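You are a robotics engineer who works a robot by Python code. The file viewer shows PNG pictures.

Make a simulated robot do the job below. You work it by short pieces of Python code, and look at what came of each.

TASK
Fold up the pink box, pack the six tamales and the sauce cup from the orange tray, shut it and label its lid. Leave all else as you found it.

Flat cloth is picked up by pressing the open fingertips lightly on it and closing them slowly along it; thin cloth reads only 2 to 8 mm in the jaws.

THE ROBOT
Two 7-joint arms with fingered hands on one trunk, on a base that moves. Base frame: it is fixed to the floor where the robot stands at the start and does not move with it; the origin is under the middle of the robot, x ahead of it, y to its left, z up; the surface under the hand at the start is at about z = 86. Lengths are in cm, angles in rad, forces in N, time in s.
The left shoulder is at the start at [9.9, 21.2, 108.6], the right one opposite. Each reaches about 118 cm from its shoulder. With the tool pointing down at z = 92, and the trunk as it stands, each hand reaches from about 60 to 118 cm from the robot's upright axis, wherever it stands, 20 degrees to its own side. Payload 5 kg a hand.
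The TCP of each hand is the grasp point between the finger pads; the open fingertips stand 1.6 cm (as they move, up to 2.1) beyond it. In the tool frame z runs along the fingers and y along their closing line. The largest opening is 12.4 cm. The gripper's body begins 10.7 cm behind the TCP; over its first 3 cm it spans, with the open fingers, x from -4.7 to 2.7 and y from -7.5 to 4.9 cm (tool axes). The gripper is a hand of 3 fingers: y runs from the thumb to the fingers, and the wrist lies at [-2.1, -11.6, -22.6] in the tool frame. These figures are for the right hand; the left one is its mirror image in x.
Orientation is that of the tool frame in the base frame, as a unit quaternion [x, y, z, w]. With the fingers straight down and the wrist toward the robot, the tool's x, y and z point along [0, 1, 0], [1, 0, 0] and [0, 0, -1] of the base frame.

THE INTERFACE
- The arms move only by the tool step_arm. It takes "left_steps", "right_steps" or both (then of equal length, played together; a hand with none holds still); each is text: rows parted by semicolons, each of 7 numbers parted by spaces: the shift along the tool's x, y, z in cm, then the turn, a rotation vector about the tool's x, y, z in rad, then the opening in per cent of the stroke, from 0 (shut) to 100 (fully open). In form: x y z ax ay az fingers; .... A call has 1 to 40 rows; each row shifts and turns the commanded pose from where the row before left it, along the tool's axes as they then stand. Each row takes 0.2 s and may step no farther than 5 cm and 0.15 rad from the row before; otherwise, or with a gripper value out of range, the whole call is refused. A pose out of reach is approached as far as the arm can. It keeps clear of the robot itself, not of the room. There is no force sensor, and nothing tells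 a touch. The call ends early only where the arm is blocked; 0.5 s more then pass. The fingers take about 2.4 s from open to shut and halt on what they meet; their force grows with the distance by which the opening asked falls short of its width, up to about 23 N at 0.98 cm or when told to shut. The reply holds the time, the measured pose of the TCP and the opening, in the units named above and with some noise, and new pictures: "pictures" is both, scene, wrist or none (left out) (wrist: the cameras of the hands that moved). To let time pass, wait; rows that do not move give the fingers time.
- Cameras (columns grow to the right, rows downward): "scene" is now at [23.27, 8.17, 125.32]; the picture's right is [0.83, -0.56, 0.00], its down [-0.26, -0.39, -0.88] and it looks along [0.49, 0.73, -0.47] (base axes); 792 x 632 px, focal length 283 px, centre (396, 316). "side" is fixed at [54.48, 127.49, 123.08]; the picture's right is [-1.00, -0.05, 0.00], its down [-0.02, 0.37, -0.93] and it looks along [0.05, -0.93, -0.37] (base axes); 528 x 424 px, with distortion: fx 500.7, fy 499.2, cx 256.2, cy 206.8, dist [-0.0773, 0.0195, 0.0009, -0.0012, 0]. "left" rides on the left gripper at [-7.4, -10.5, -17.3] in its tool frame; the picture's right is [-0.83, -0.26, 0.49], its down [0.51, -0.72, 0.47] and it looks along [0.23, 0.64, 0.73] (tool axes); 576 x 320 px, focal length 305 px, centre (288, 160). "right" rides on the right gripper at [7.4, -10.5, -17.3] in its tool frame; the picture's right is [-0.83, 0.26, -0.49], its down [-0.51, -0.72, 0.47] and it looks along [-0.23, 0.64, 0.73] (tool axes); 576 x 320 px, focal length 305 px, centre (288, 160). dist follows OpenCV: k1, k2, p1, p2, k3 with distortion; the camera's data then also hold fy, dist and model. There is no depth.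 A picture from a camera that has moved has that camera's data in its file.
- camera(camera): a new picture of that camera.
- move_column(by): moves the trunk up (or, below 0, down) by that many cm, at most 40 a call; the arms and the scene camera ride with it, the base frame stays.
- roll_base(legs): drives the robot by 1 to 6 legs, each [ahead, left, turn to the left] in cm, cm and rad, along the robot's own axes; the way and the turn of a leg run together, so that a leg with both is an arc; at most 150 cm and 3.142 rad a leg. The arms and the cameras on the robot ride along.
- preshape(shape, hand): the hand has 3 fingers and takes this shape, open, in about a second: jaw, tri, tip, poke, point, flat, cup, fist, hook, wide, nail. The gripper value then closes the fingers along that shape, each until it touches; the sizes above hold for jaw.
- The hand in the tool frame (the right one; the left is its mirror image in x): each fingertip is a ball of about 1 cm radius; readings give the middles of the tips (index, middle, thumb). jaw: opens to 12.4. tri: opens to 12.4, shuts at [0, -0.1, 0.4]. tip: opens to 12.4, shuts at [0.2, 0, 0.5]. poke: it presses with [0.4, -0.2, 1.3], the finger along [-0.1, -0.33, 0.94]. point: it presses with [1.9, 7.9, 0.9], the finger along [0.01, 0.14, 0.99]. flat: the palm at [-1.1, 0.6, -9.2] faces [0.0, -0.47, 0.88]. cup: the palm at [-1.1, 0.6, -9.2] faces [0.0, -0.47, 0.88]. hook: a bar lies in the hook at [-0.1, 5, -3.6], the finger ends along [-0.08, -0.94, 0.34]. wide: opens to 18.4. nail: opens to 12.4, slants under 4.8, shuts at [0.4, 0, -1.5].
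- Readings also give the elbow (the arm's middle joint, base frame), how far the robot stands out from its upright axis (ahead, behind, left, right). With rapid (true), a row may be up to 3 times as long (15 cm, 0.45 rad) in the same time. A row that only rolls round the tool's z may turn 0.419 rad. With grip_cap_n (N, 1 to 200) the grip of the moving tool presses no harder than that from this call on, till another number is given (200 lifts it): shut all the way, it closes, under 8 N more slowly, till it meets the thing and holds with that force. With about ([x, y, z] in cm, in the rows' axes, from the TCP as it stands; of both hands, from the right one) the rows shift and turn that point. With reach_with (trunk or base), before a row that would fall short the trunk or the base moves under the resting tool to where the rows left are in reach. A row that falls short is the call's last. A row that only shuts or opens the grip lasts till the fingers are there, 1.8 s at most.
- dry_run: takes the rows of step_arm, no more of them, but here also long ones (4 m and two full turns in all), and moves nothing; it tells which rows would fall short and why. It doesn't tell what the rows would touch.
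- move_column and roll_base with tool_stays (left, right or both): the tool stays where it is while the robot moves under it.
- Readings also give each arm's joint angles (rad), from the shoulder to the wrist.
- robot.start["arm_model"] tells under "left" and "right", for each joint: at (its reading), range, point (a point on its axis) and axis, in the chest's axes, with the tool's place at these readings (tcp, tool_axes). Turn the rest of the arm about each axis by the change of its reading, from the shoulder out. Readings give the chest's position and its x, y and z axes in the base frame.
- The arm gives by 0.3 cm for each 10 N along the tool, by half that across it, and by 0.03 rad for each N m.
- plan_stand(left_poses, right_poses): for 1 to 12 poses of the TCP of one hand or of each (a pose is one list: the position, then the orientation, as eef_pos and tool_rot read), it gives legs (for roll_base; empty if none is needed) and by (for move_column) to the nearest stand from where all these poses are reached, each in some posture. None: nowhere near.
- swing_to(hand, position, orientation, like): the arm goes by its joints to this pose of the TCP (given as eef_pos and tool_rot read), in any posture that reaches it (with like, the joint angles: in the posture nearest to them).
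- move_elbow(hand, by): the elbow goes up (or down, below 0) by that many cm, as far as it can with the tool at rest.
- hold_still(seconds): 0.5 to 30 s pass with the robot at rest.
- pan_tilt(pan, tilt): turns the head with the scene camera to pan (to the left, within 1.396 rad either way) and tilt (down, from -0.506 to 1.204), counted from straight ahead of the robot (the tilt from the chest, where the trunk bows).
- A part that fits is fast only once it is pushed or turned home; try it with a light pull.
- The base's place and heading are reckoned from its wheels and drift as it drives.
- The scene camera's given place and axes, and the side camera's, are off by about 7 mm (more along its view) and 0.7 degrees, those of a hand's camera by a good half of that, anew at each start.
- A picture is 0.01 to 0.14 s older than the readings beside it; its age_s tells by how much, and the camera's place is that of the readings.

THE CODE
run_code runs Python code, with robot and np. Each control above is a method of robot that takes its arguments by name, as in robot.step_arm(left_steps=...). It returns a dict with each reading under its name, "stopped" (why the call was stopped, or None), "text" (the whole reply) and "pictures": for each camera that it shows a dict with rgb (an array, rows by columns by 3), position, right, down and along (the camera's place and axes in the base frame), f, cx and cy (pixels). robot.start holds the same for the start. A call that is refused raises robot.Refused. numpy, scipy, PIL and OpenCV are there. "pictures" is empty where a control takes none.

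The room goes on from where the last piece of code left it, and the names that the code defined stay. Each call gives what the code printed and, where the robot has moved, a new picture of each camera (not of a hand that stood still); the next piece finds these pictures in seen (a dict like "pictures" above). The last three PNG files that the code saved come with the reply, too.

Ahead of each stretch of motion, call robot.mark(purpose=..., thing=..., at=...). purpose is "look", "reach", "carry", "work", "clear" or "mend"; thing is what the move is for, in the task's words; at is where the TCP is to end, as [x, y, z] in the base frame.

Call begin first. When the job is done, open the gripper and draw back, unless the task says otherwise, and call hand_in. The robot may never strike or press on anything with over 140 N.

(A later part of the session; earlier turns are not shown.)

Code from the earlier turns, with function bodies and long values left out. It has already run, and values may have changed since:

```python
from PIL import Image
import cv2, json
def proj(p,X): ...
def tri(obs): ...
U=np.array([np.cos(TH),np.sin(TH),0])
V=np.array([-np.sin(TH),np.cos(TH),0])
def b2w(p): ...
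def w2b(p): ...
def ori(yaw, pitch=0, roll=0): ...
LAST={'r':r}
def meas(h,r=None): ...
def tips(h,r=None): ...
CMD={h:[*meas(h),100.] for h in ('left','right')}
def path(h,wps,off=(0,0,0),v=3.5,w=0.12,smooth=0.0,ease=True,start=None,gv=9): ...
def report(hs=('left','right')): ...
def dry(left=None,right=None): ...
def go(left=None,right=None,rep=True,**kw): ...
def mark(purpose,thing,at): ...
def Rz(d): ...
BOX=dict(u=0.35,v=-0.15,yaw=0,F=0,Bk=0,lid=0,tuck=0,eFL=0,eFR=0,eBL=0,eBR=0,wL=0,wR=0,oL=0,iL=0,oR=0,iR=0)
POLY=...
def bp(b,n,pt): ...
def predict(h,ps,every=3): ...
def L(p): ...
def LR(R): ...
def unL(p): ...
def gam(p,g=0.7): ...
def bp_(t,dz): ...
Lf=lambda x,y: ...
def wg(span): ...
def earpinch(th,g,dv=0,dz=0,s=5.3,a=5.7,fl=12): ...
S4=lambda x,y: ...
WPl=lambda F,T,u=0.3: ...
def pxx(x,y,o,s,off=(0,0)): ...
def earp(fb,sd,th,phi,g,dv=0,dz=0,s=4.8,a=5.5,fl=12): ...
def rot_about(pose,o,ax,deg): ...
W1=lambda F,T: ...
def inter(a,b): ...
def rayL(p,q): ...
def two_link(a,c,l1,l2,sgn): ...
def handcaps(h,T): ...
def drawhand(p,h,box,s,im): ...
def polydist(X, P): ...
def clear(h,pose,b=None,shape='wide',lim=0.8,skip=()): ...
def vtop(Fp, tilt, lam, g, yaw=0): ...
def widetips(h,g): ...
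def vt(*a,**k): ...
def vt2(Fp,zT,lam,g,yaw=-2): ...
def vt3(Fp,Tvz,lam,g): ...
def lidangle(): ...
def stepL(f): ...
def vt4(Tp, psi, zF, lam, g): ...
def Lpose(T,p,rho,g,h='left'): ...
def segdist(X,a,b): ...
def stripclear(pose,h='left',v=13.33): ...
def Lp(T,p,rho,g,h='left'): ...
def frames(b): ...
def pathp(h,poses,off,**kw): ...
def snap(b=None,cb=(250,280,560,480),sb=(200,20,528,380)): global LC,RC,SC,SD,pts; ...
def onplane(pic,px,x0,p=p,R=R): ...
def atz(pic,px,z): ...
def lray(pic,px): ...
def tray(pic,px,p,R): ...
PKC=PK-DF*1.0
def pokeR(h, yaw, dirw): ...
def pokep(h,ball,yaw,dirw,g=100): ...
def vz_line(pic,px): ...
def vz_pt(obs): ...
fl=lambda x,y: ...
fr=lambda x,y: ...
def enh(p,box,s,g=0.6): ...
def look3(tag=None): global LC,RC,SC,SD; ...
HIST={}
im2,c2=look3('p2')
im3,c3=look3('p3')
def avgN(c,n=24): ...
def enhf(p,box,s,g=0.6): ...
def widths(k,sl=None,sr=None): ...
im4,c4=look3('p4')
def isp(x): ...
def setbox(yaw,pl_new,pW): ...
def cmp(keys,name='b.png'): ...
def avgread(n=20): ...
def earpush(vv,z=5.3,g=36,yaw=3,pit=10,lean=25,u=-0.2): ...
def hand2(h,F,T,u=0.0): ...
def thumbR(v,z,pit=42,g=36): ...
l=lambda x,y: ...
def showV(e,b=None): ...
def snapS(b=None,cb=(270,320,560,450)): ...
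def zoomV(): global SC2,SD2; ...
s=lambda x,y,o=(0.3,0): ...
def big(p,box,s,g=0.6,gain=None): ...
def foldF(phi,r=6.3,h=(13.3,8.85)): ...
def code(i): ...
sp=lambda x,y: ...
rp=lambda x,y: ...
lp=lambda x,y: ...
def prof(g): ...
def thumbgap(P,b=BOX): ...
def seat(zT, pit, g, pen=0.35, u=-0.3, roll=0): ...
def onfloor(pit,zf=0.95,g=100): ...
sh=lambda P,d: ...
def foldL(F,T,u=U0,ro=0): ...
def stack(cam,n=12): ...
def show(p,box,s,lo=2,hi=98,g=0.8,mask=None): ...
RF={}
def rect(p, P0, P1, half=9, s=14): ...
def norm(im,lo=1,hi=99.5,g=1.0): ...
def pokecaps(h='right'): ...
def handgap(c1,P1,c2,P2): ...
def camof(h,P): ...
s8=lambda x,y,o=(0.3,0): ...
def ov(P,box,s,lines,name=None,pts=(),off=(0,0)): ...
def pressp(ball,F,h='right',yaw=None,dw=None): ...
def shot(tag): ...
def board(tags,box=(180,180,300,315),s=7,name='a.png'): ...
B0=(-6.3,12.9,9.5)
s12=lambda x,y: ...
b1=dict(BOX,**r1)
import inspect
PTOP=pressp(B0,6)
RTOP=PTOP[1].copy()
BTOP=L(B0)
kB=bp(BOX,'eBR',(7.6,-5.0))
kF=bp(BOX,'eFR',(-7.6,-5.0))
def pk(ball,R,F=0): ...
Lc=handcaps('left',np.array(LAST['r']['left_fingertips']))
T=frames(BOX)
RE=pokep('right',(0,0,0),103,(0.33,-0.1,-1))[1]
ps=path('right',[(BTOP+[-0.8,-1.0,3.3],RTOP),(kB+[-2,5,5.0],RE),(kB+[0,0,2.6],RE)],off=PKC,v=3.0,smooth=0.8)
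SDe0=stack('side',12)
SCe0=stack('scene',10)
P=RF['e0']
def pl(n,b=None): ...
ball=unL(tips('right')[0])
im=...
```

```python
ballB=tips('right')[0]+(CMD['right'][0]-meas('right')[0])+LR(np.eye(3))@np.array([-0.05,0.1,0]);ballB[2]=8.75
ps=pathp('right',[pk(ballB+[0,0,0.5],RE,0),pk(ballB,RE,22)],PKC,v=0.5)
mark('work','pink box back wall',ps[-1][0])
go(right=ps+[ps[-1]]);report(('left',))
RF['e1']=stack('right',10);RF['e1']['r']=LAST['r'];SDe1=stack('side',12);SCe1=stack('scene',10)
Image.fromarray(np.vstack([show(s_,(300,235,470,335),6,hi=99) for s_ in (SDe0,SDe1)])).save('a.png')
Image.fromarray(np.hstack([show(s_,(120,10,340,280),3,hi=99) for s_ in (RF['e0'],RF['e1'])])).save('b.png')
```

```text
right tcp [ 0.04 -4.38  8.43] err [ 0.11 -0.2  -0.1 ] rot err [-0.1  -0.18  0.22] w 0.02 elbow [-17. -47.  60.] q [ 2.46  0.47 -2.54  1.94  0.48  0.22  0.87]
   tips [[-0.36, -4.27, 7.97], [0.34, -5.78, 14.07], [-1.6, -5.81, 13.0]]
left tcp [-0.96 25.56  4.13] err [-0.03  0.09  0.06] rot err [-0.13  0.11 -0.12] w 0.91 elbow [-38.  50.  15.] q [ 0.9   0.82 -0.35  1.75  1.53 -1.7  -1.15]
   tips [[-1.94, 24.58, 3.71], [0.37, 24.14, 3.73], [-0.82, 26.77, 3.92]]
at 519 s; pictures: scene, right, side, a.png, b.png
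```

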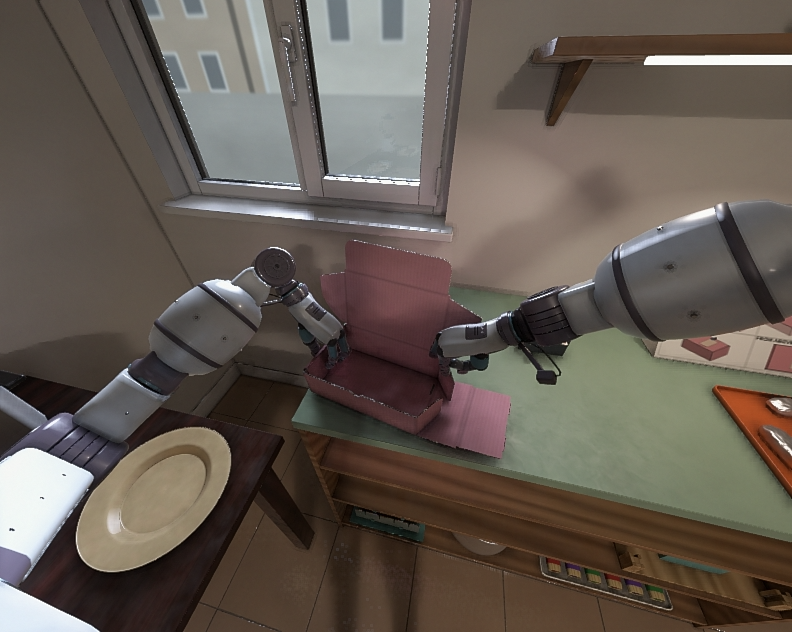

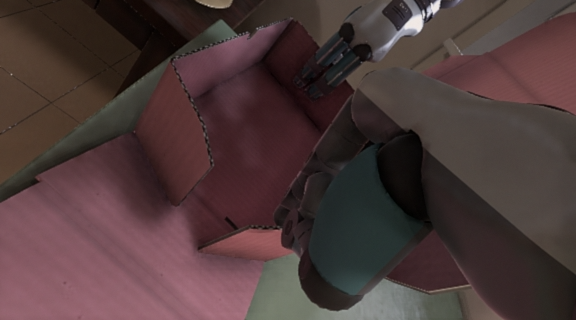

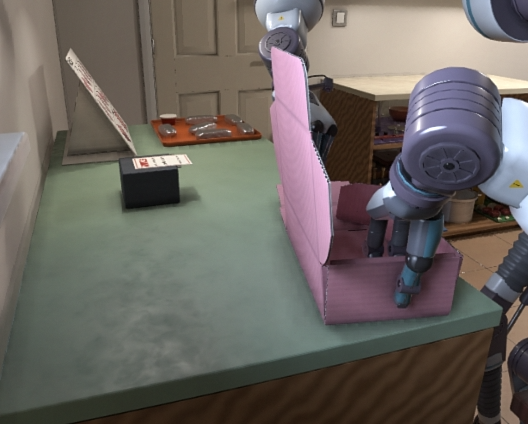

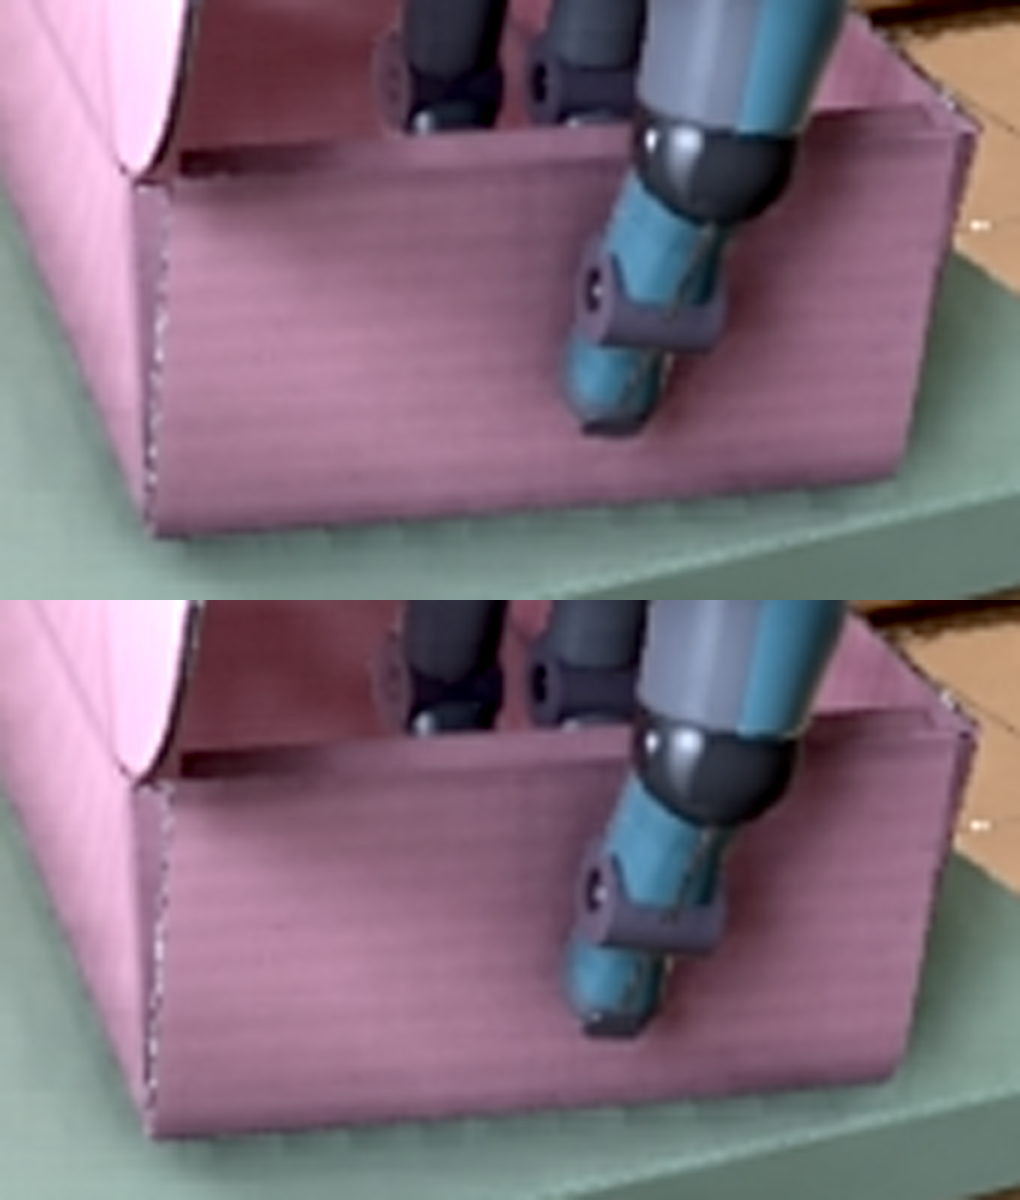

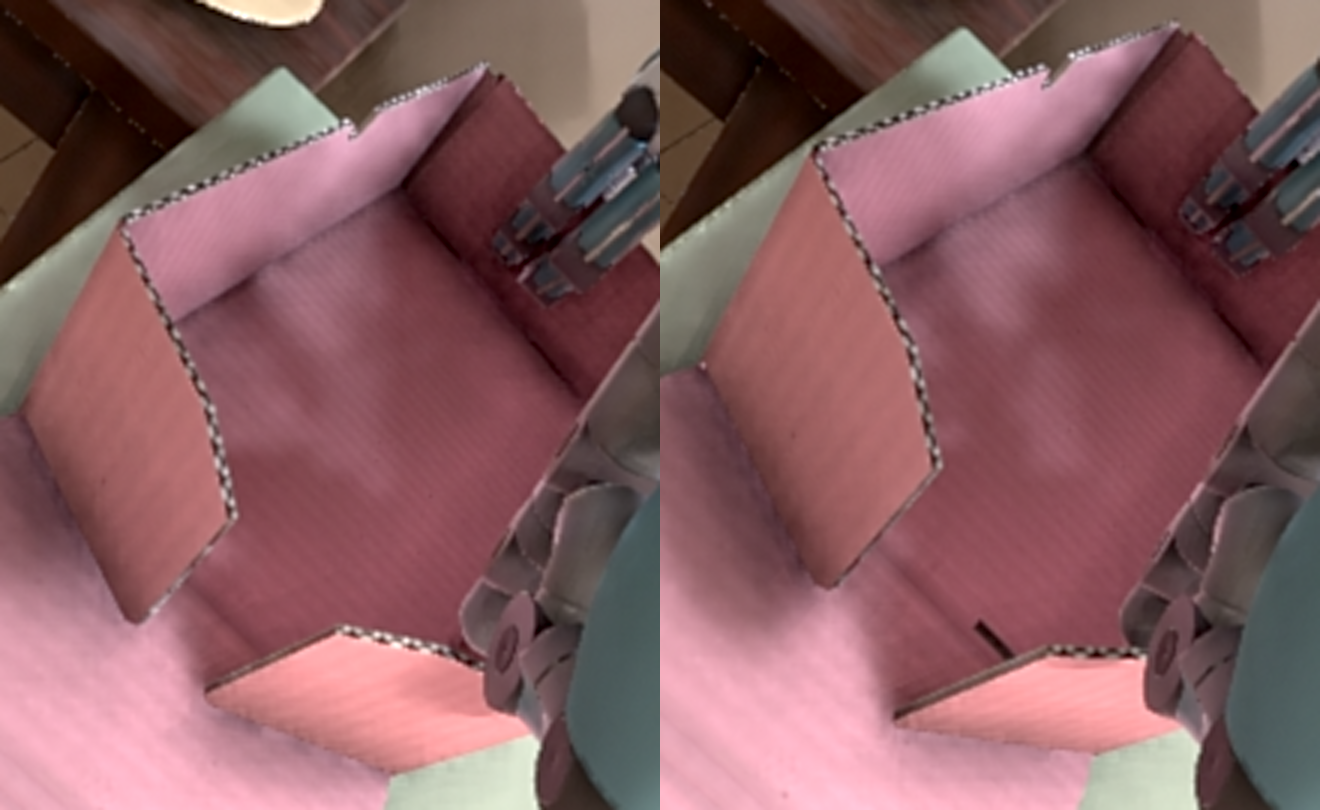

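```python
Image.fromarray(np.vstack([show(RF[t],(180,190,310,270),8,hi=99) for t in ('e0','e1')])).save('a.png')
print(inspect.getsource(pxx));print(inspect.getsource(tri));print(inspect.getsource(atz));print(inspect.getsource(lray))
print([ (k, round(v['r']['time'],0) if 'r' in v and 'time' in v['r'] else None) for k,v in RF.items()])
print(type(HIST),len(HIST));print(LAST['r'].keys())
```

```text
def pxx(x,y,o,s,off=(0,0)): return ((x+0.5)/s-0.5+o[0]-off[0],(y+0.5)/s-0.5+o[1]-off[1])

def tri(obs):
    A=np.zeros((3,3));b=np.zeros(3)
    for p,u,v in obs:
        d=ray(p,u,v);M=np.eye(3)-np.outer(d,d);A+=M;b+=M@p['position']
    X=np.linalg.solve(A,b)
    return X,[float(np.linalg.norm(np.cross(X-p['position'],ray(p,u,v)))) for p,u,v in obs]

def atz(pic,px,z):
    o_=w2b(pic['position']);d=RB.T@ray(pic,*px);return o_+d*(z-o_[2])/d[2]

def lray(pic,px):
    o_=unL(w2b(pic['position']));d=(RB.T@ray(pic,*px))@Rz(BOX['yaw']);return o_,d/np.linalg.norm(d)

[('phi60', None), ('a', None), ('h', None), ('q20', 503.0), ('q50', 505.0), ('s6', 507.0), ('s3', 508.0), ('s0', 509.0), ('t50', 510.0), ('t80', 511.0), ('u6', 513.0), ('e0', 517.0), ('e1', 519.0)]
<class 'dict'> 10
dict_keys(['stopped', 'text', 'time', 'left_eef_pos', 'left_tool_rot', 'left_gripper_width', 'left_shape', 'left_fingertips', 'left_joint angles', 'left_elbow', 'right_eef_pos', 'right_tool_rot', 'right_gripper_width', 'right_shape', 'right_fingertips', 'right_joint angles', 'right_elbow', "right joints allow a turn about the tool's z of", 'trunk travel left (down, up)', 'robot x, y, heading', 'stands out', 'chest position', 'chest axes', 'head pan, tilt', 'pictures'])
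at 519 s; pictures: a.png
```

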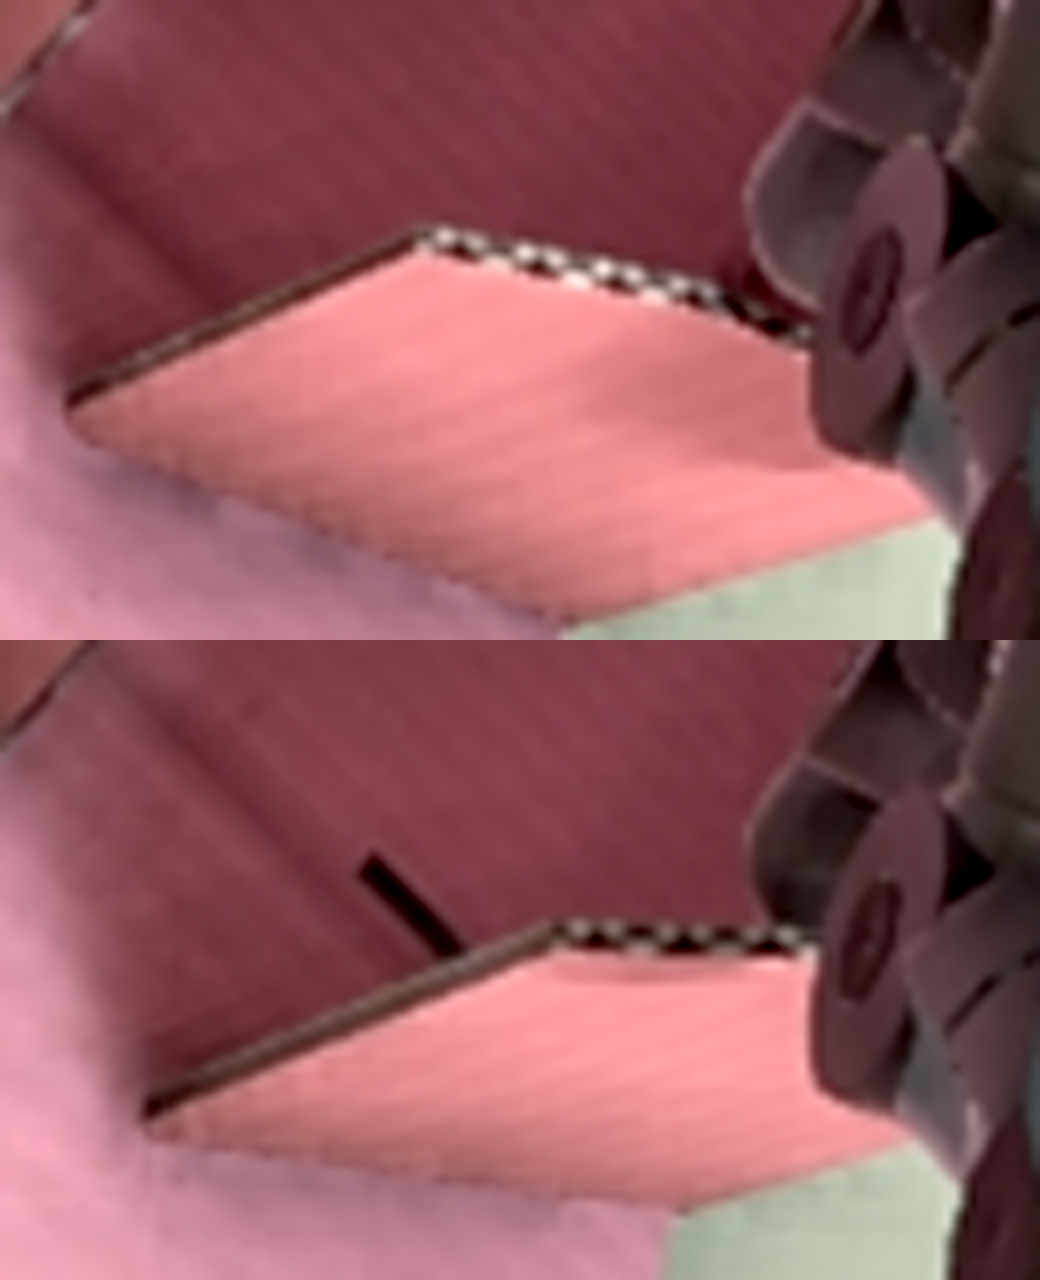

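```python
o=(180,190);off=(-1.5,-4)
for t,tp,bs in (('e0',(425,240),(560,630)),('e1',(552,296),(680,575))):
    P=RF[t];X=unL(atz(P,pxx(*tp,o,8,off),7.2));Y=unL(atz(P,pxx(*bs,o,8,off),0.4));bl=unL(tips('right',P['r'])[0])
    root=np.array([8.7,-13.45]);d=X[:2]-root;n=np.array([d[1],-d[0]])/np.linalg.norm(d)
    print(t,X.round(2),Y.round(2),'ang',np.degrees(np.arctan2(-d[0],-d[1])).round(1),'len',np.linalg.norm(d).round(2),'ball',bl.round(2),'inward',((bl[:2]-root)@n).round(2))
Image.fromarray(np.hstack([show(RF[t],(186,235,246,305),9,hi=97) for t in ('q20','t80')])).save('a.png')
Image.fromarray(np.hstack([show(RF[t],(232,172,282,222),11,hi=97) for t in ('q20','t80')])).save('b.png')
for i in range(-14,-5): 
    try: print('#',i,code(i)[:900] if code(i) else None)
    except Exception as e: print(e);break
```

```text
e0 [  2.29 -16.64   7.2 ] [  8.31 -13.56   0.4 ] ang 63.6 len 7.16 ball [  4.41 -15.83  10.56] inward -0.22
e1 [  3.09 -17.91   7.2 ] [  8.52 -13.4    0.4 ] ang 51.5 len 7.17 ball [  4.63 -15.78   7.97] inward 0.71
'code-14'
at 519 s; pictures: a.png, b.png
```

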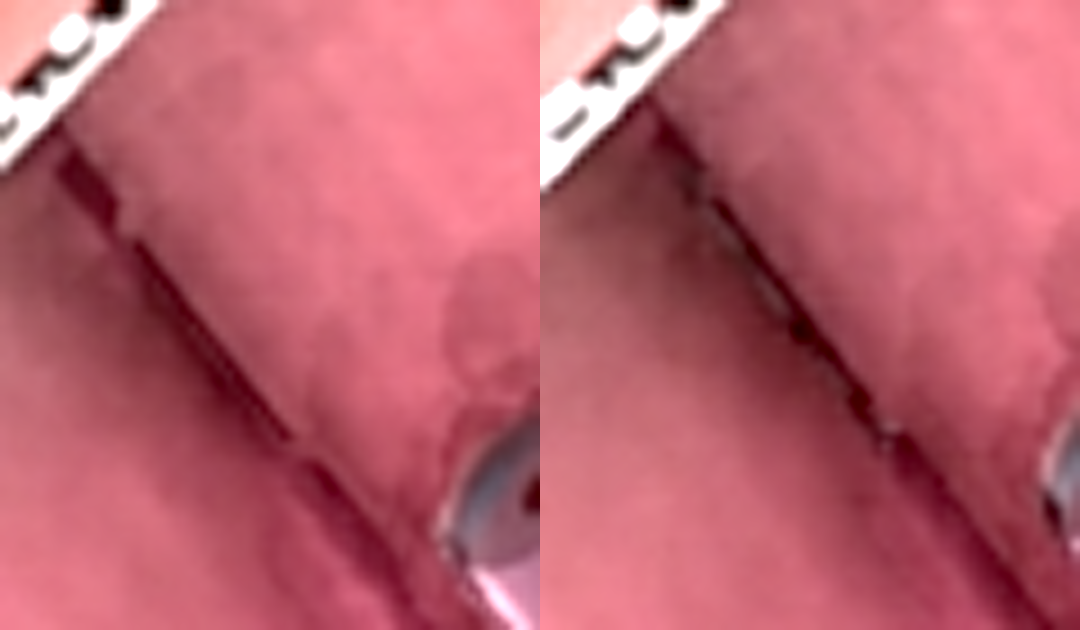

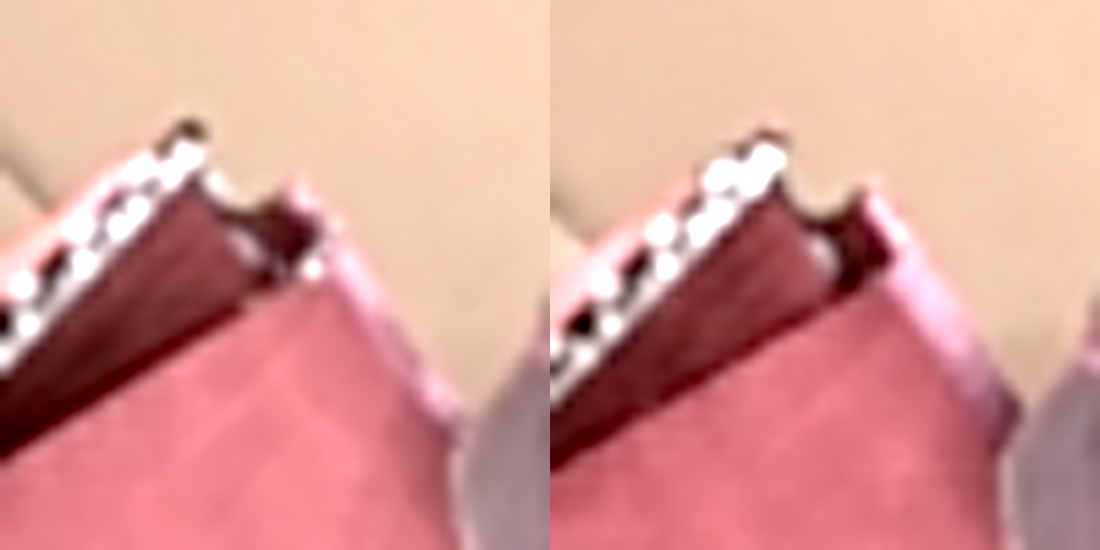

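```python
import matplotlib
def rectl(P,ur,vr,z,res,off=(-1.5,-4),plane='z'):
    U,V=np.meshgrid(np.arange(*ur,res),np.arange(vr[1],vr[0],-res))
    X=np.stack([U,V,np.full_like(U,z)],-1).reshape(-1,3)
    Xw=np.array([BOX['u'],BOX['v'],0])+X@Rz(BOX['yaw']).T
    q=proj(P,b2w(Xw))+np.array(off)
    return cv2.remap(P['rgb'].astype(np.float32),q[:,0].reshape(U.shape).astype(np.float32),q[:,1].reshape(U.shape).astype(np.float32),cv2.INTER_CUBIC),U[0],V[:,0]
P=stack('right',24)
im,U,V=rectl(P,(-2,6),(-15,-11.5),0.3,0.01)
n=lambda im:(np.clip(im/np.percentile(im,98),0,1)**0.8*255).astype(np.uint8)
im2,U2,V2=rectl(RF['t80'],(-8,0),(11.2,14.7),0.3,0.01)
im3,_,_=rectl(RF['q20'],(-8,0),(11.2,14.7),0.3,0.01)
im4,_,_=rectl(RF['u6'],(-8,0),(11.2,14.7),0.3,0.01)
Image.fromarray(np.vstack([n(im),n(im3),n(im2),n(im4)])).save('a.png')
for ur in ((0.5,1.8),(2.9,3.4)):
    pr=im[:,(U>ur[0])&(U<ur[1])].mean(1);print(ur,[(round(v,2),int(p[0])) for v,p in zip(V[::5],pr[::5]) if -14.1<v<-12.3])
print(unL(w2b(P['position'])),unL(w2b(RF['t80']['position'])))
```

```text
Traceback (most recent call last):
  File "code286", line 1, in <module>
    import matplotlib
ModuleNotFoundError: No module named 'matplotlib'
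at 519 s; pictures: none, as the robot has not moved
```

```python
def rectl(P,ur,vr,z,res,off=(-1.5,-4)):
    U,V=np.meshgrid(np.arange(*ur,res),np.arange(vr[1],vr[0],-res))
    X=np.stack([U,V,np.full_like(U,z)],-1).reshape(-1,3)
    Xw=np.array([BOX['u'],BOX['v'],0])+X@Rz(BOX['yaw']).T
    q=proj(P,b2w(Xw))+np.array(off)
    return cv2.remap(P['rgb'].astype(np.float32),q[:,0].reshape(U.shape).astype(np.float32),q[:,1].reshape(U.shape).astype(np.float32),cv2.INTER_CUBIC),U[0],V[:,0]
P=stack('right',24)
im,U,V=rectl(P,(-2,6),(-15,-11.5),0.3,0.01)
nn=lambda im:(np.clip(im/np.percentile(im,90),0,1)**0.8*255).astype(np.uint8)
im2,U2,V2=rectl(RF['t80'],(-8,0),(11.2,14.7),0.3,0.01)
im3,_,_=rectl(RF['q20'],(-8,0),(11.2,14.7),0.3,0.01)
im4,_,_=rectl(RF['u6'],(-8,0),(11.2,14.7),0.3,0.01)
Image.fromarray(np.vstack([nn(im),nn(im3),nn(im2),nn(im4)])).save('a.png')
for ur in ((0.5,1.8),(2.9,3.4)):
    pr=im[:,(U>ur[0])&(U<ur[1])].mean(1);print(ur,[(round(float(v),2),int(p[0])) for v,p in zip(V[::5],pr[::5]) if -14.1<v<-12.3])
print(unL(w2b(P['position'])),unL(w2b(RF['t80']['position'])))
```

```text
(0.5, 1.8) [(-12.35, 74), (-12.4, 74), (-12.45, 74), (-12.5, 74), (-12.55, 74), (-12.6, 74), (-12.65, 74), (-12.7, 74), (-12.75, 74), (-12.8, 75), (-12.85, 76), (-12.9, 76), (-12.95, 75), (-13.0, 74), (-13.05, 72), (-13.1, 71), (-13.15, 70), (-13.2, 69), (-13.25, 68), (-13.3, 67), (-13.35, 66), (-13.4, 64), (-13.45, 63), (-13.5, 62), (-13.55, 61), (-13.6, 60), (-13.65, 61), (-13.7, 63), (-13.75, 65), (-13.8, 67), (-13.85, 68), (-13.9, 70), (-13.95, 72), (-14.0, 74), (-14.05, 76), (-14.1, 77)]
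(2.9, 3.4) [(-12.35, 74), (-12.4, 74), (-12.45, 74), (-12.5, 74), (-12.55, 74), (-12.6, 75), (-12.65, 75), (-12.7, 73), (-12.75, 68), (-12.8, 60), (-12.85, 51), (-12.9, 43), (-12.95, 40), (-13.0, 38), (-13.05, 38), (-13.1, 40), (-13.15, 44), (-13.2, 50), (-13.25, 57), (-13.3, 62), (-13.35, 65), (-13.4, 65), (-13.45, 64), (-13.5, 63), (-13.55, 62), (-13.6, 62), (-13.65, 62), (-13.7, 63), (-13.75, 64), (-13.8, 65), (-13.85, 65), (-13.9, 66), (-13.95, 68), (-14.0, 70), (-14.05, 71), (-14.1, 72)]
[ -1.87 -30.9   21.85] [-12.35  -3.9   21.28]
at 519 s; pictures: a.png
```

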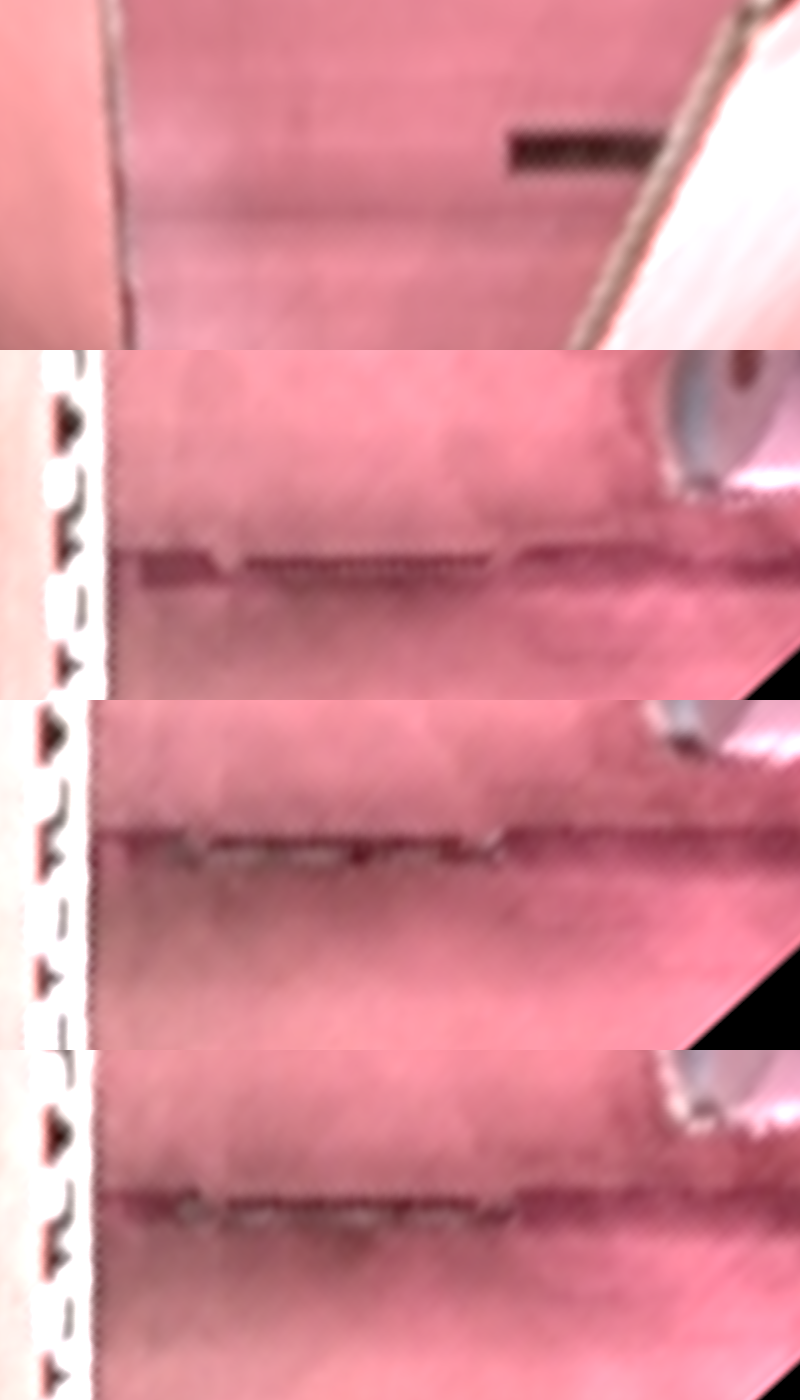

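```python
p,R,g=CMD['right']
ps=path('right',[(p+[0,0,2.5],R)],v=1.0)
mark('clear','pink box back ear',ps[-1][0]);go(right=ps)
RF['e2']=stack('right',16);RF['e2']['r']=LAST['r'];SDe2=stack('side',16);SCe2=stack('scene',10)
p,R,g=CMD['left']
mark('work','pink box left wall (light check)',p)
go(left=[[p,R,6],[p,R,9],[p,R,12],[p,R,12],[p,R,12]])
RF['e3']=stack('right',16);RF['e3']['r']=LAST['r'];SDe3=stack('side',16);SCe3=stack('scene',10)
Image.fromarray(np.vstack([show(s_,(300,235,470,335),6,hi=99) for s_ in (SDe2,SDe3)])).save('a.png')
Image.fromarray(np.hstack([show(s_,(235,20,365,160),6,hi=90) for s_ in (RF['e2'],RF['e3'])])).save('b.png')
```

```text
right tcp [-0.1  -4.21 10.88] err [-0.03 -0.02 -0.15] rot err [-0.1  -0.18  0.22] w 0.02 elbow [-18. -46.  62.] q [ 2.51  0.46 -2.56  1.96  0.49  0.24  0.9 ]
   tips [[-0.5, -4.11, 10.42], [0.2, -5.6, 16.52], [-1.74, -5.54, 15.52]]
left tcp [-0.86 25.47  4.26] err [ 0.07 -0.    0.19] rot err [-0.13  0.11 -0.12] w 1.88 elbow [-38.  50.  15.] q [ 0.9   0.82 -0.35  1.75  1.53 -1.69 -1.15]
   tips [[-1.82, 24.03, 3.83], [0.5, 23.57, 3.83], [-0.79, 27.15, 4.08]]
at 522 s; pictures: scene, right, left, side, a.png, b.png
```

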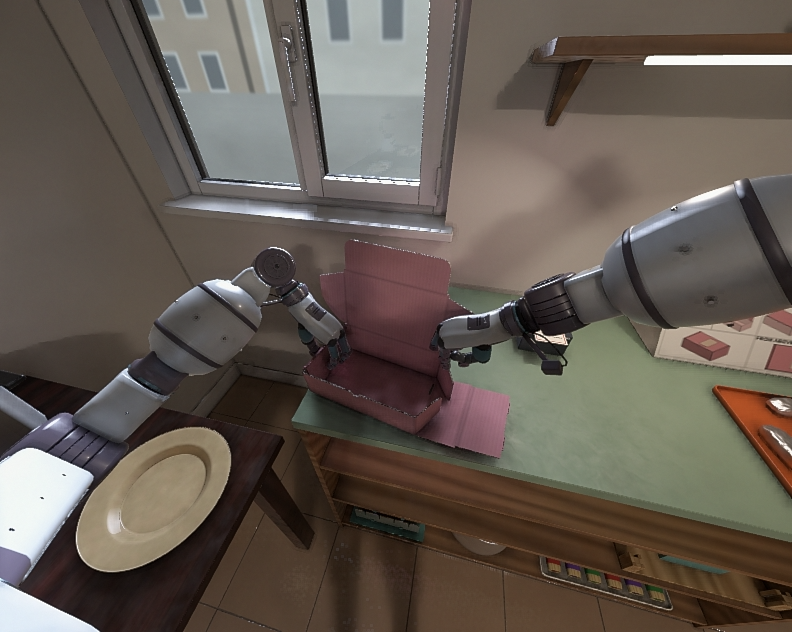

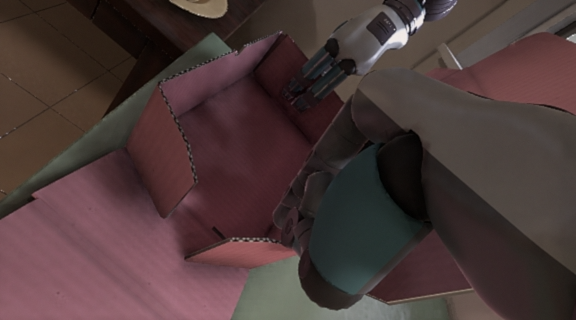

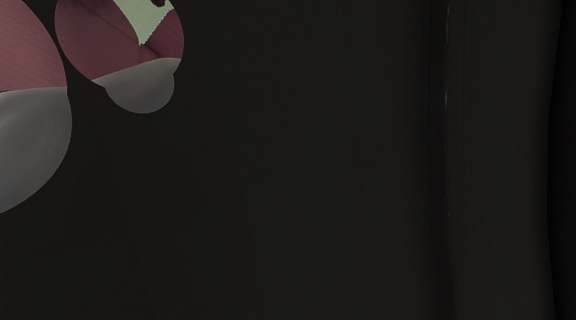

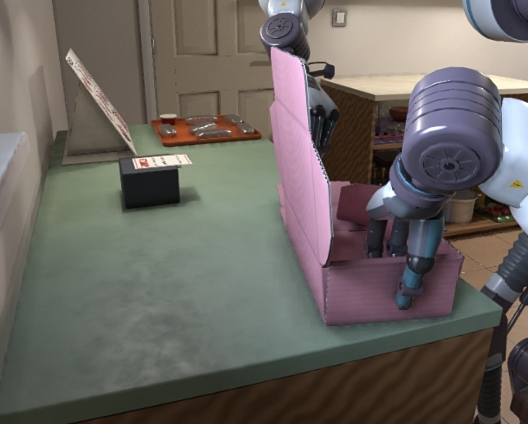

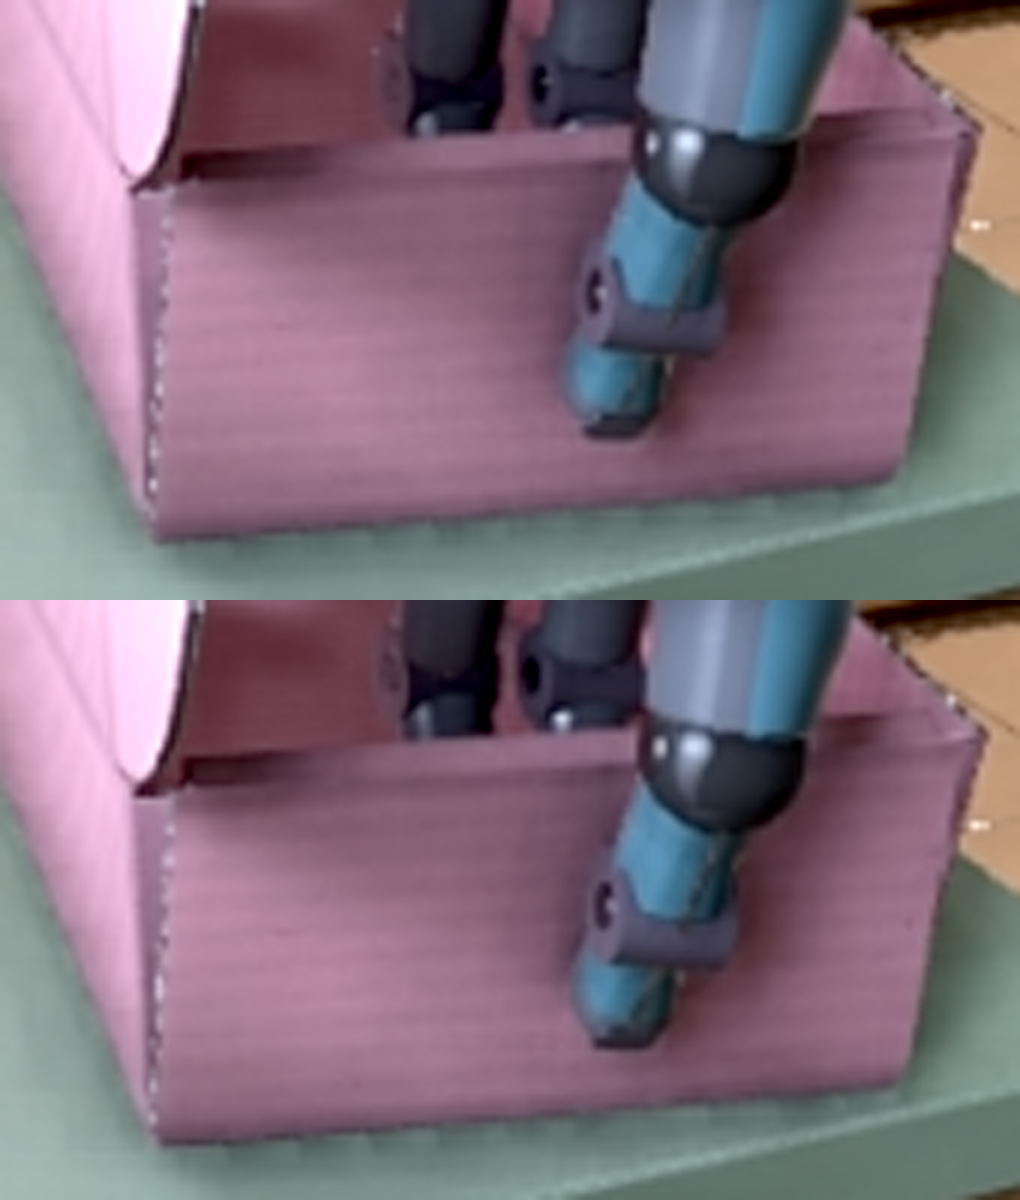

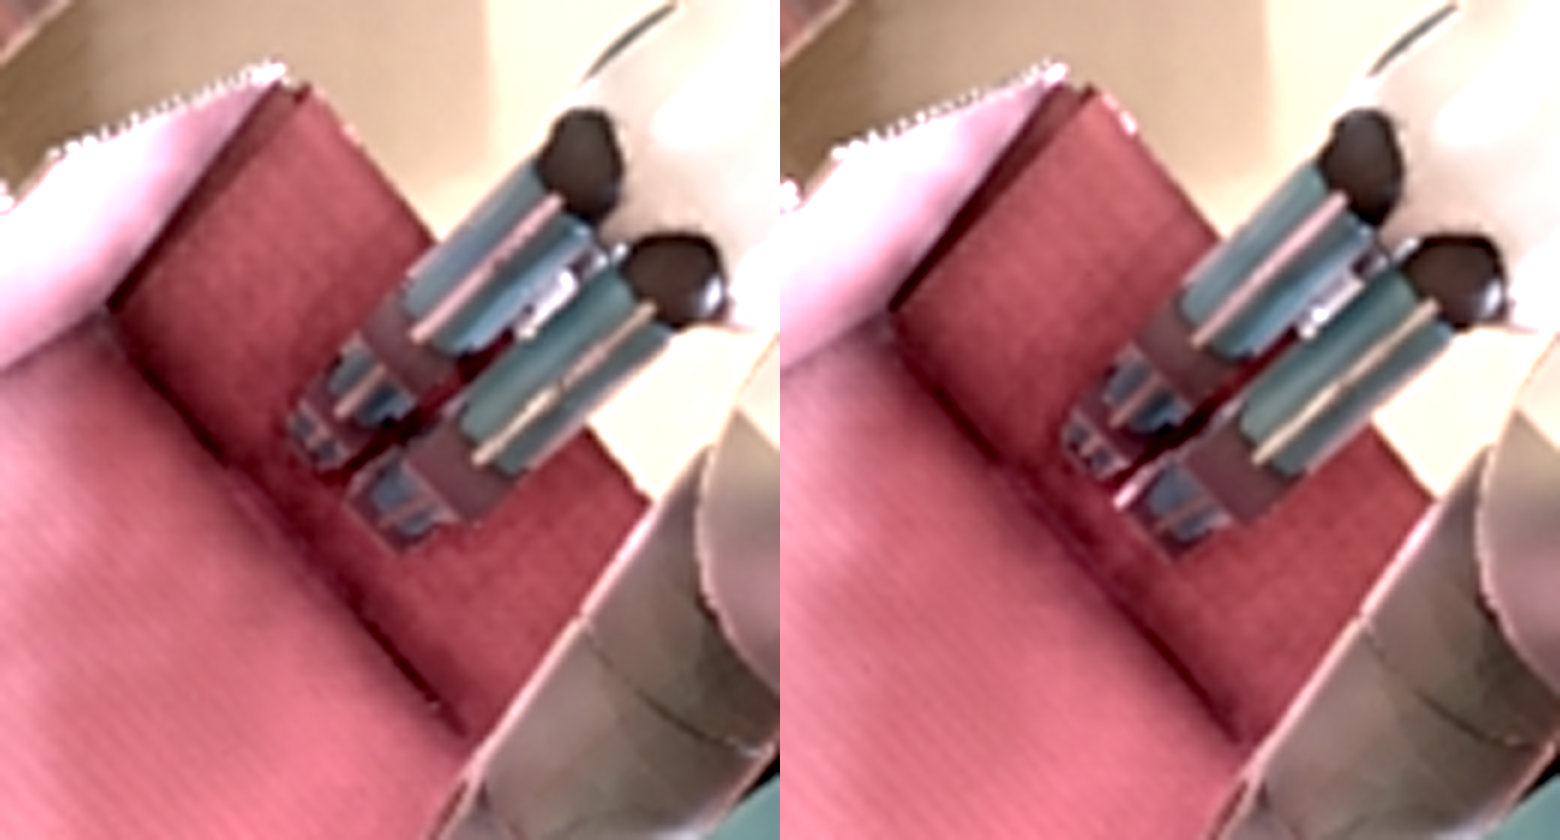

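```python
p,R,g=CMD['left']
go(left=[[p,R,16],[p,R,20],[p,R,24],[p,R,24],[p,R,24]])
RF['e4']=stack('right',16);RF['e4']['r']=LAST['r'];SDe4=stack('side',16);SCe4=stack('scene',10)
Image.fromarray(np.vstack([show(s_,(300,235,470,335),6,hi=99) for s_ in (SDe3,SDe4)])).save('a.png')
Image.fromarray(np.hstack([show(s_,(235,20,365,160),6,hi=90) for s_ in (RF['e3'],RF['e4'])])).save('b.png')
```

```text
left tcp [-0.86 25.45  4.29] err [ 0.07 -0.02  0.22] rot err [-0.13  0.11 -0.12] w 3.11 elbow [-38.  50.  15.] q [ 0.9   0.82 -0.35  1.75  1.53 -1.69 -1.15]
   tips [[-2.07, 23.34, 3.81], [0.26, 22.79, 3.74], [-0.58, 27.74, 4.06]]
at 524 s; pictures: scene, left, side, a.png, b.png
```

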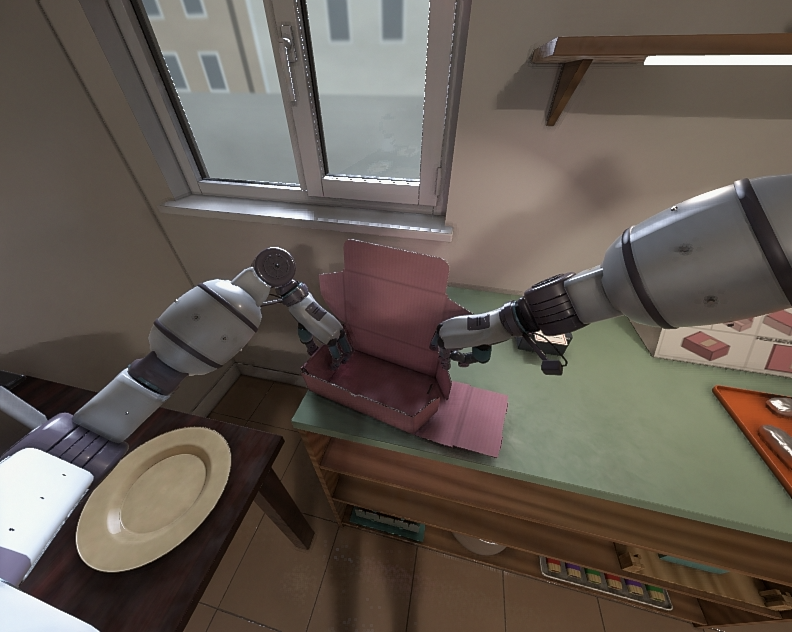

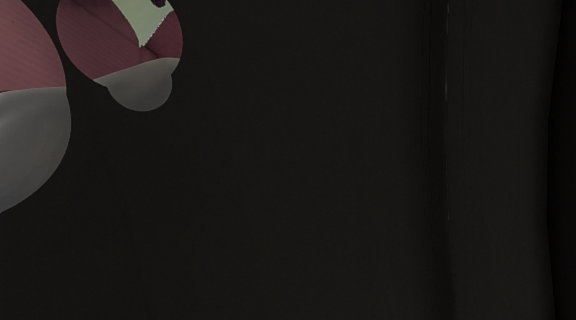

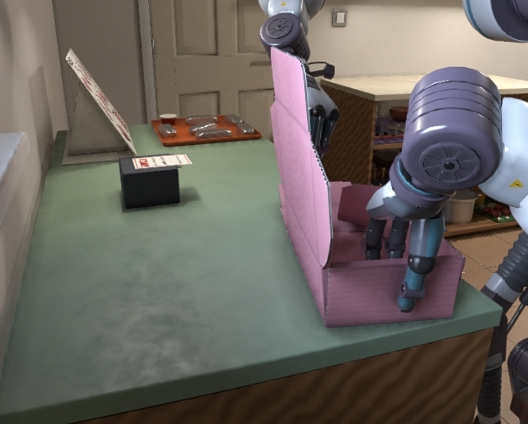

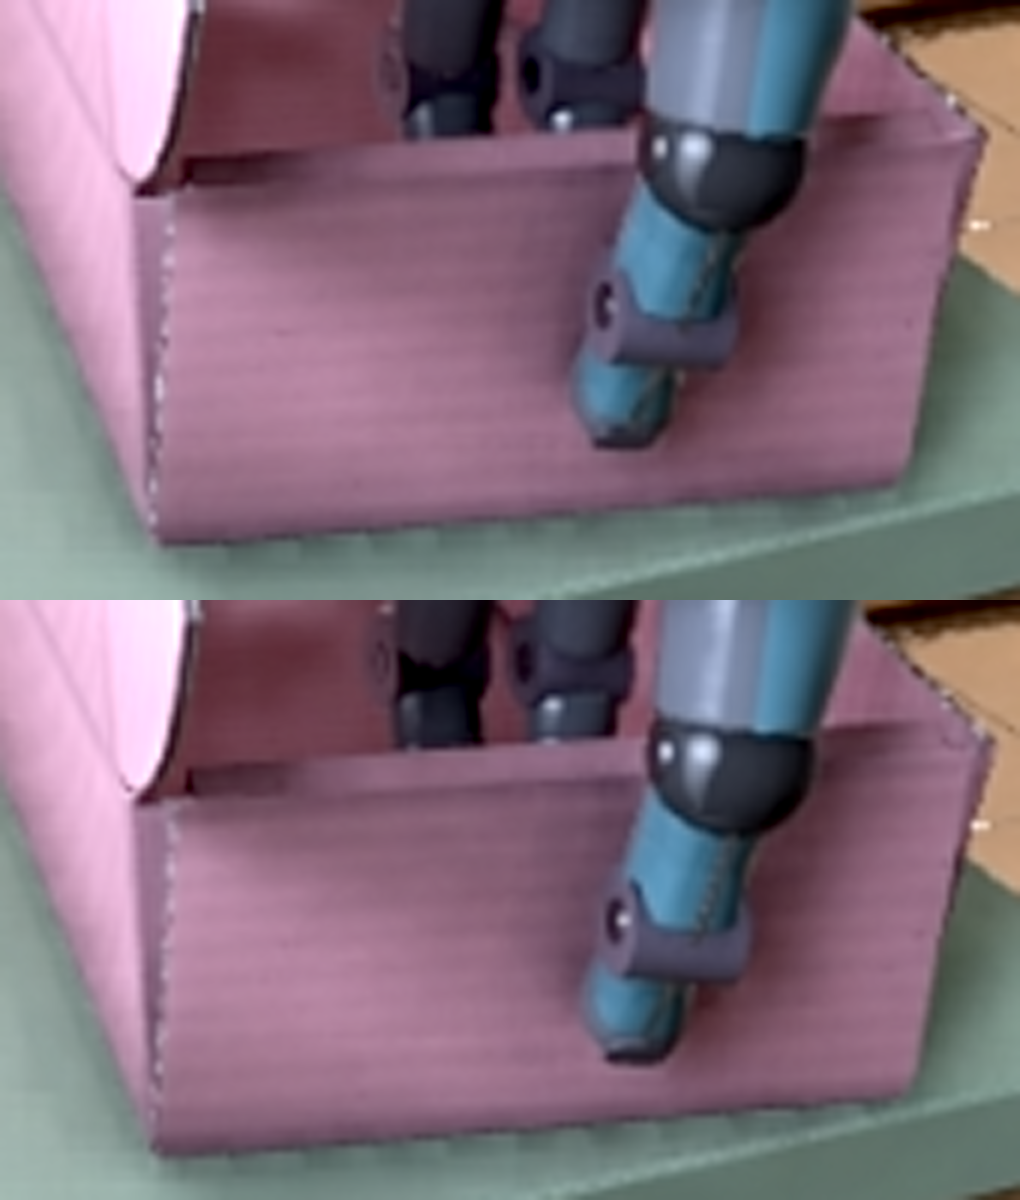

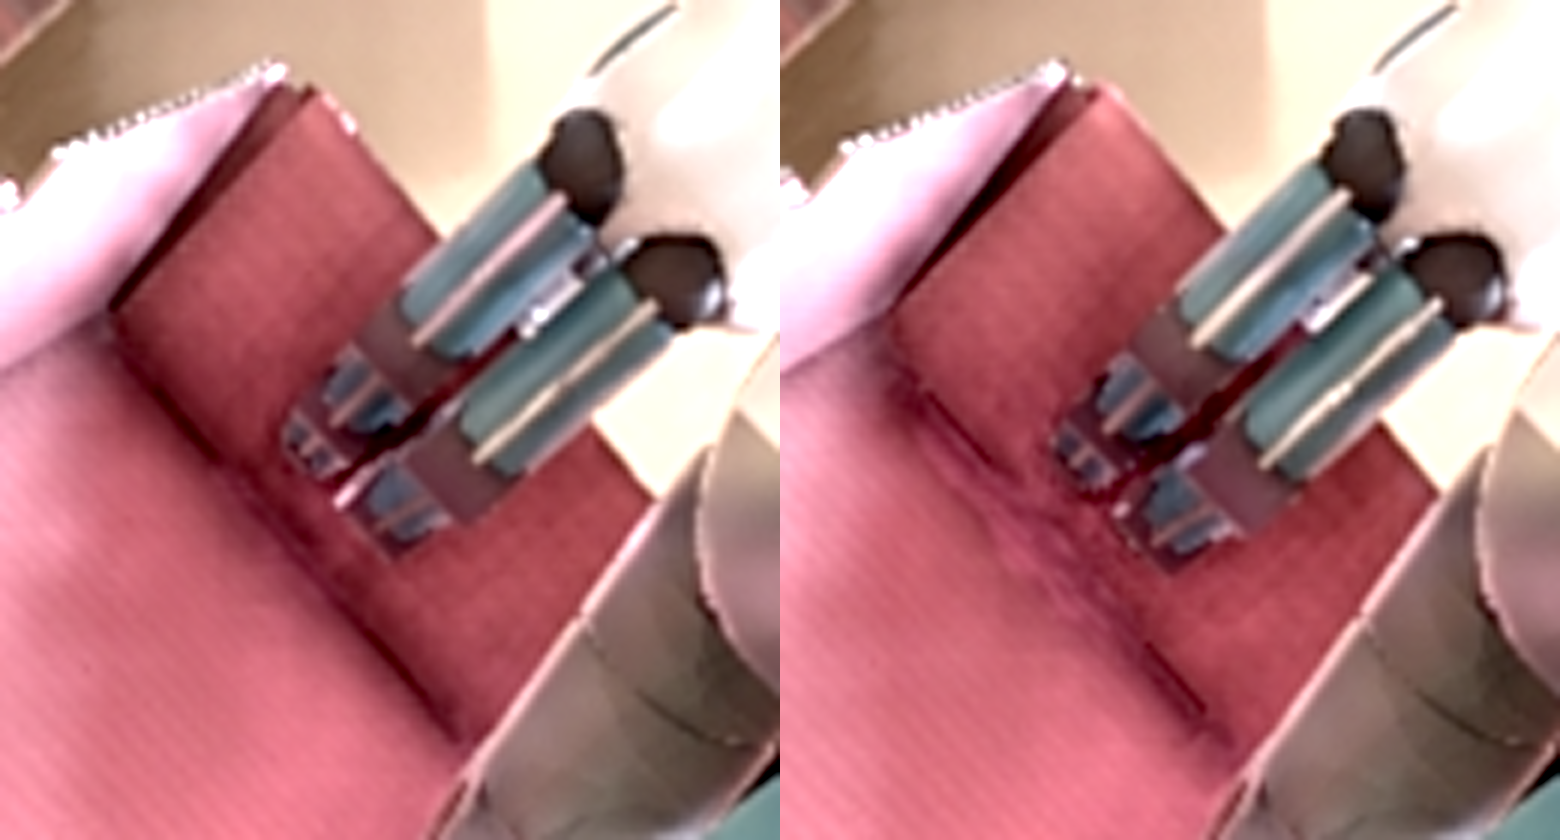

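```python
print({k:(type(v).__name__, list(v.keys()) if isinstance(v,dict) else len(v)) for k,v in HIST.items()})
Image.fromarray(np.vstack([np.hstack([show(RF[t],(0,0,576,320),1,hi=99) for t in ts]) for ts in (('phi60','a'),('h','q20'))])).save('a.png')
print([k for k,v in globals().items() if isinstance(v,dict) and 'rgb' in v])
```

```text
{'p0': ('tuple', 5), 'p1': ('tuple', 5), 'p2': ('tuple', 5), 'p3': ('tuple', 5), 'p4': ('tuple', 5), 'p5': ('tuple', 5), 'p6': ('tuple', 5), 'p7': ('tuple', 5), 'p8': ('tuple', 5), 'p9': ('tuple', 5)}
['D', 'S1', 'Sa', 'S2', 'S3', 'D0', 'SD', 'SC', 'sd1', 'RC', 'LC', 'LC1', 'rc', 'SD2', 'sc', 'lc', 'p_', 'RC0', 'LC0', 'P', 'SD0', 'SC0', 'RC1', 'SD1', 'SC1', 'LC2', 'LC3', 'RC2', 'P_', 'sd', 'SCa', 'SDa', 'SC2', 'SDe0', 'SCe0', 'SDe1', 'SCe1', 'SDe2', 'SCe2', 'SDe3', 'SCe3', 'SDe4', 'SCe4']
at 524 s; pictures: a.png
```

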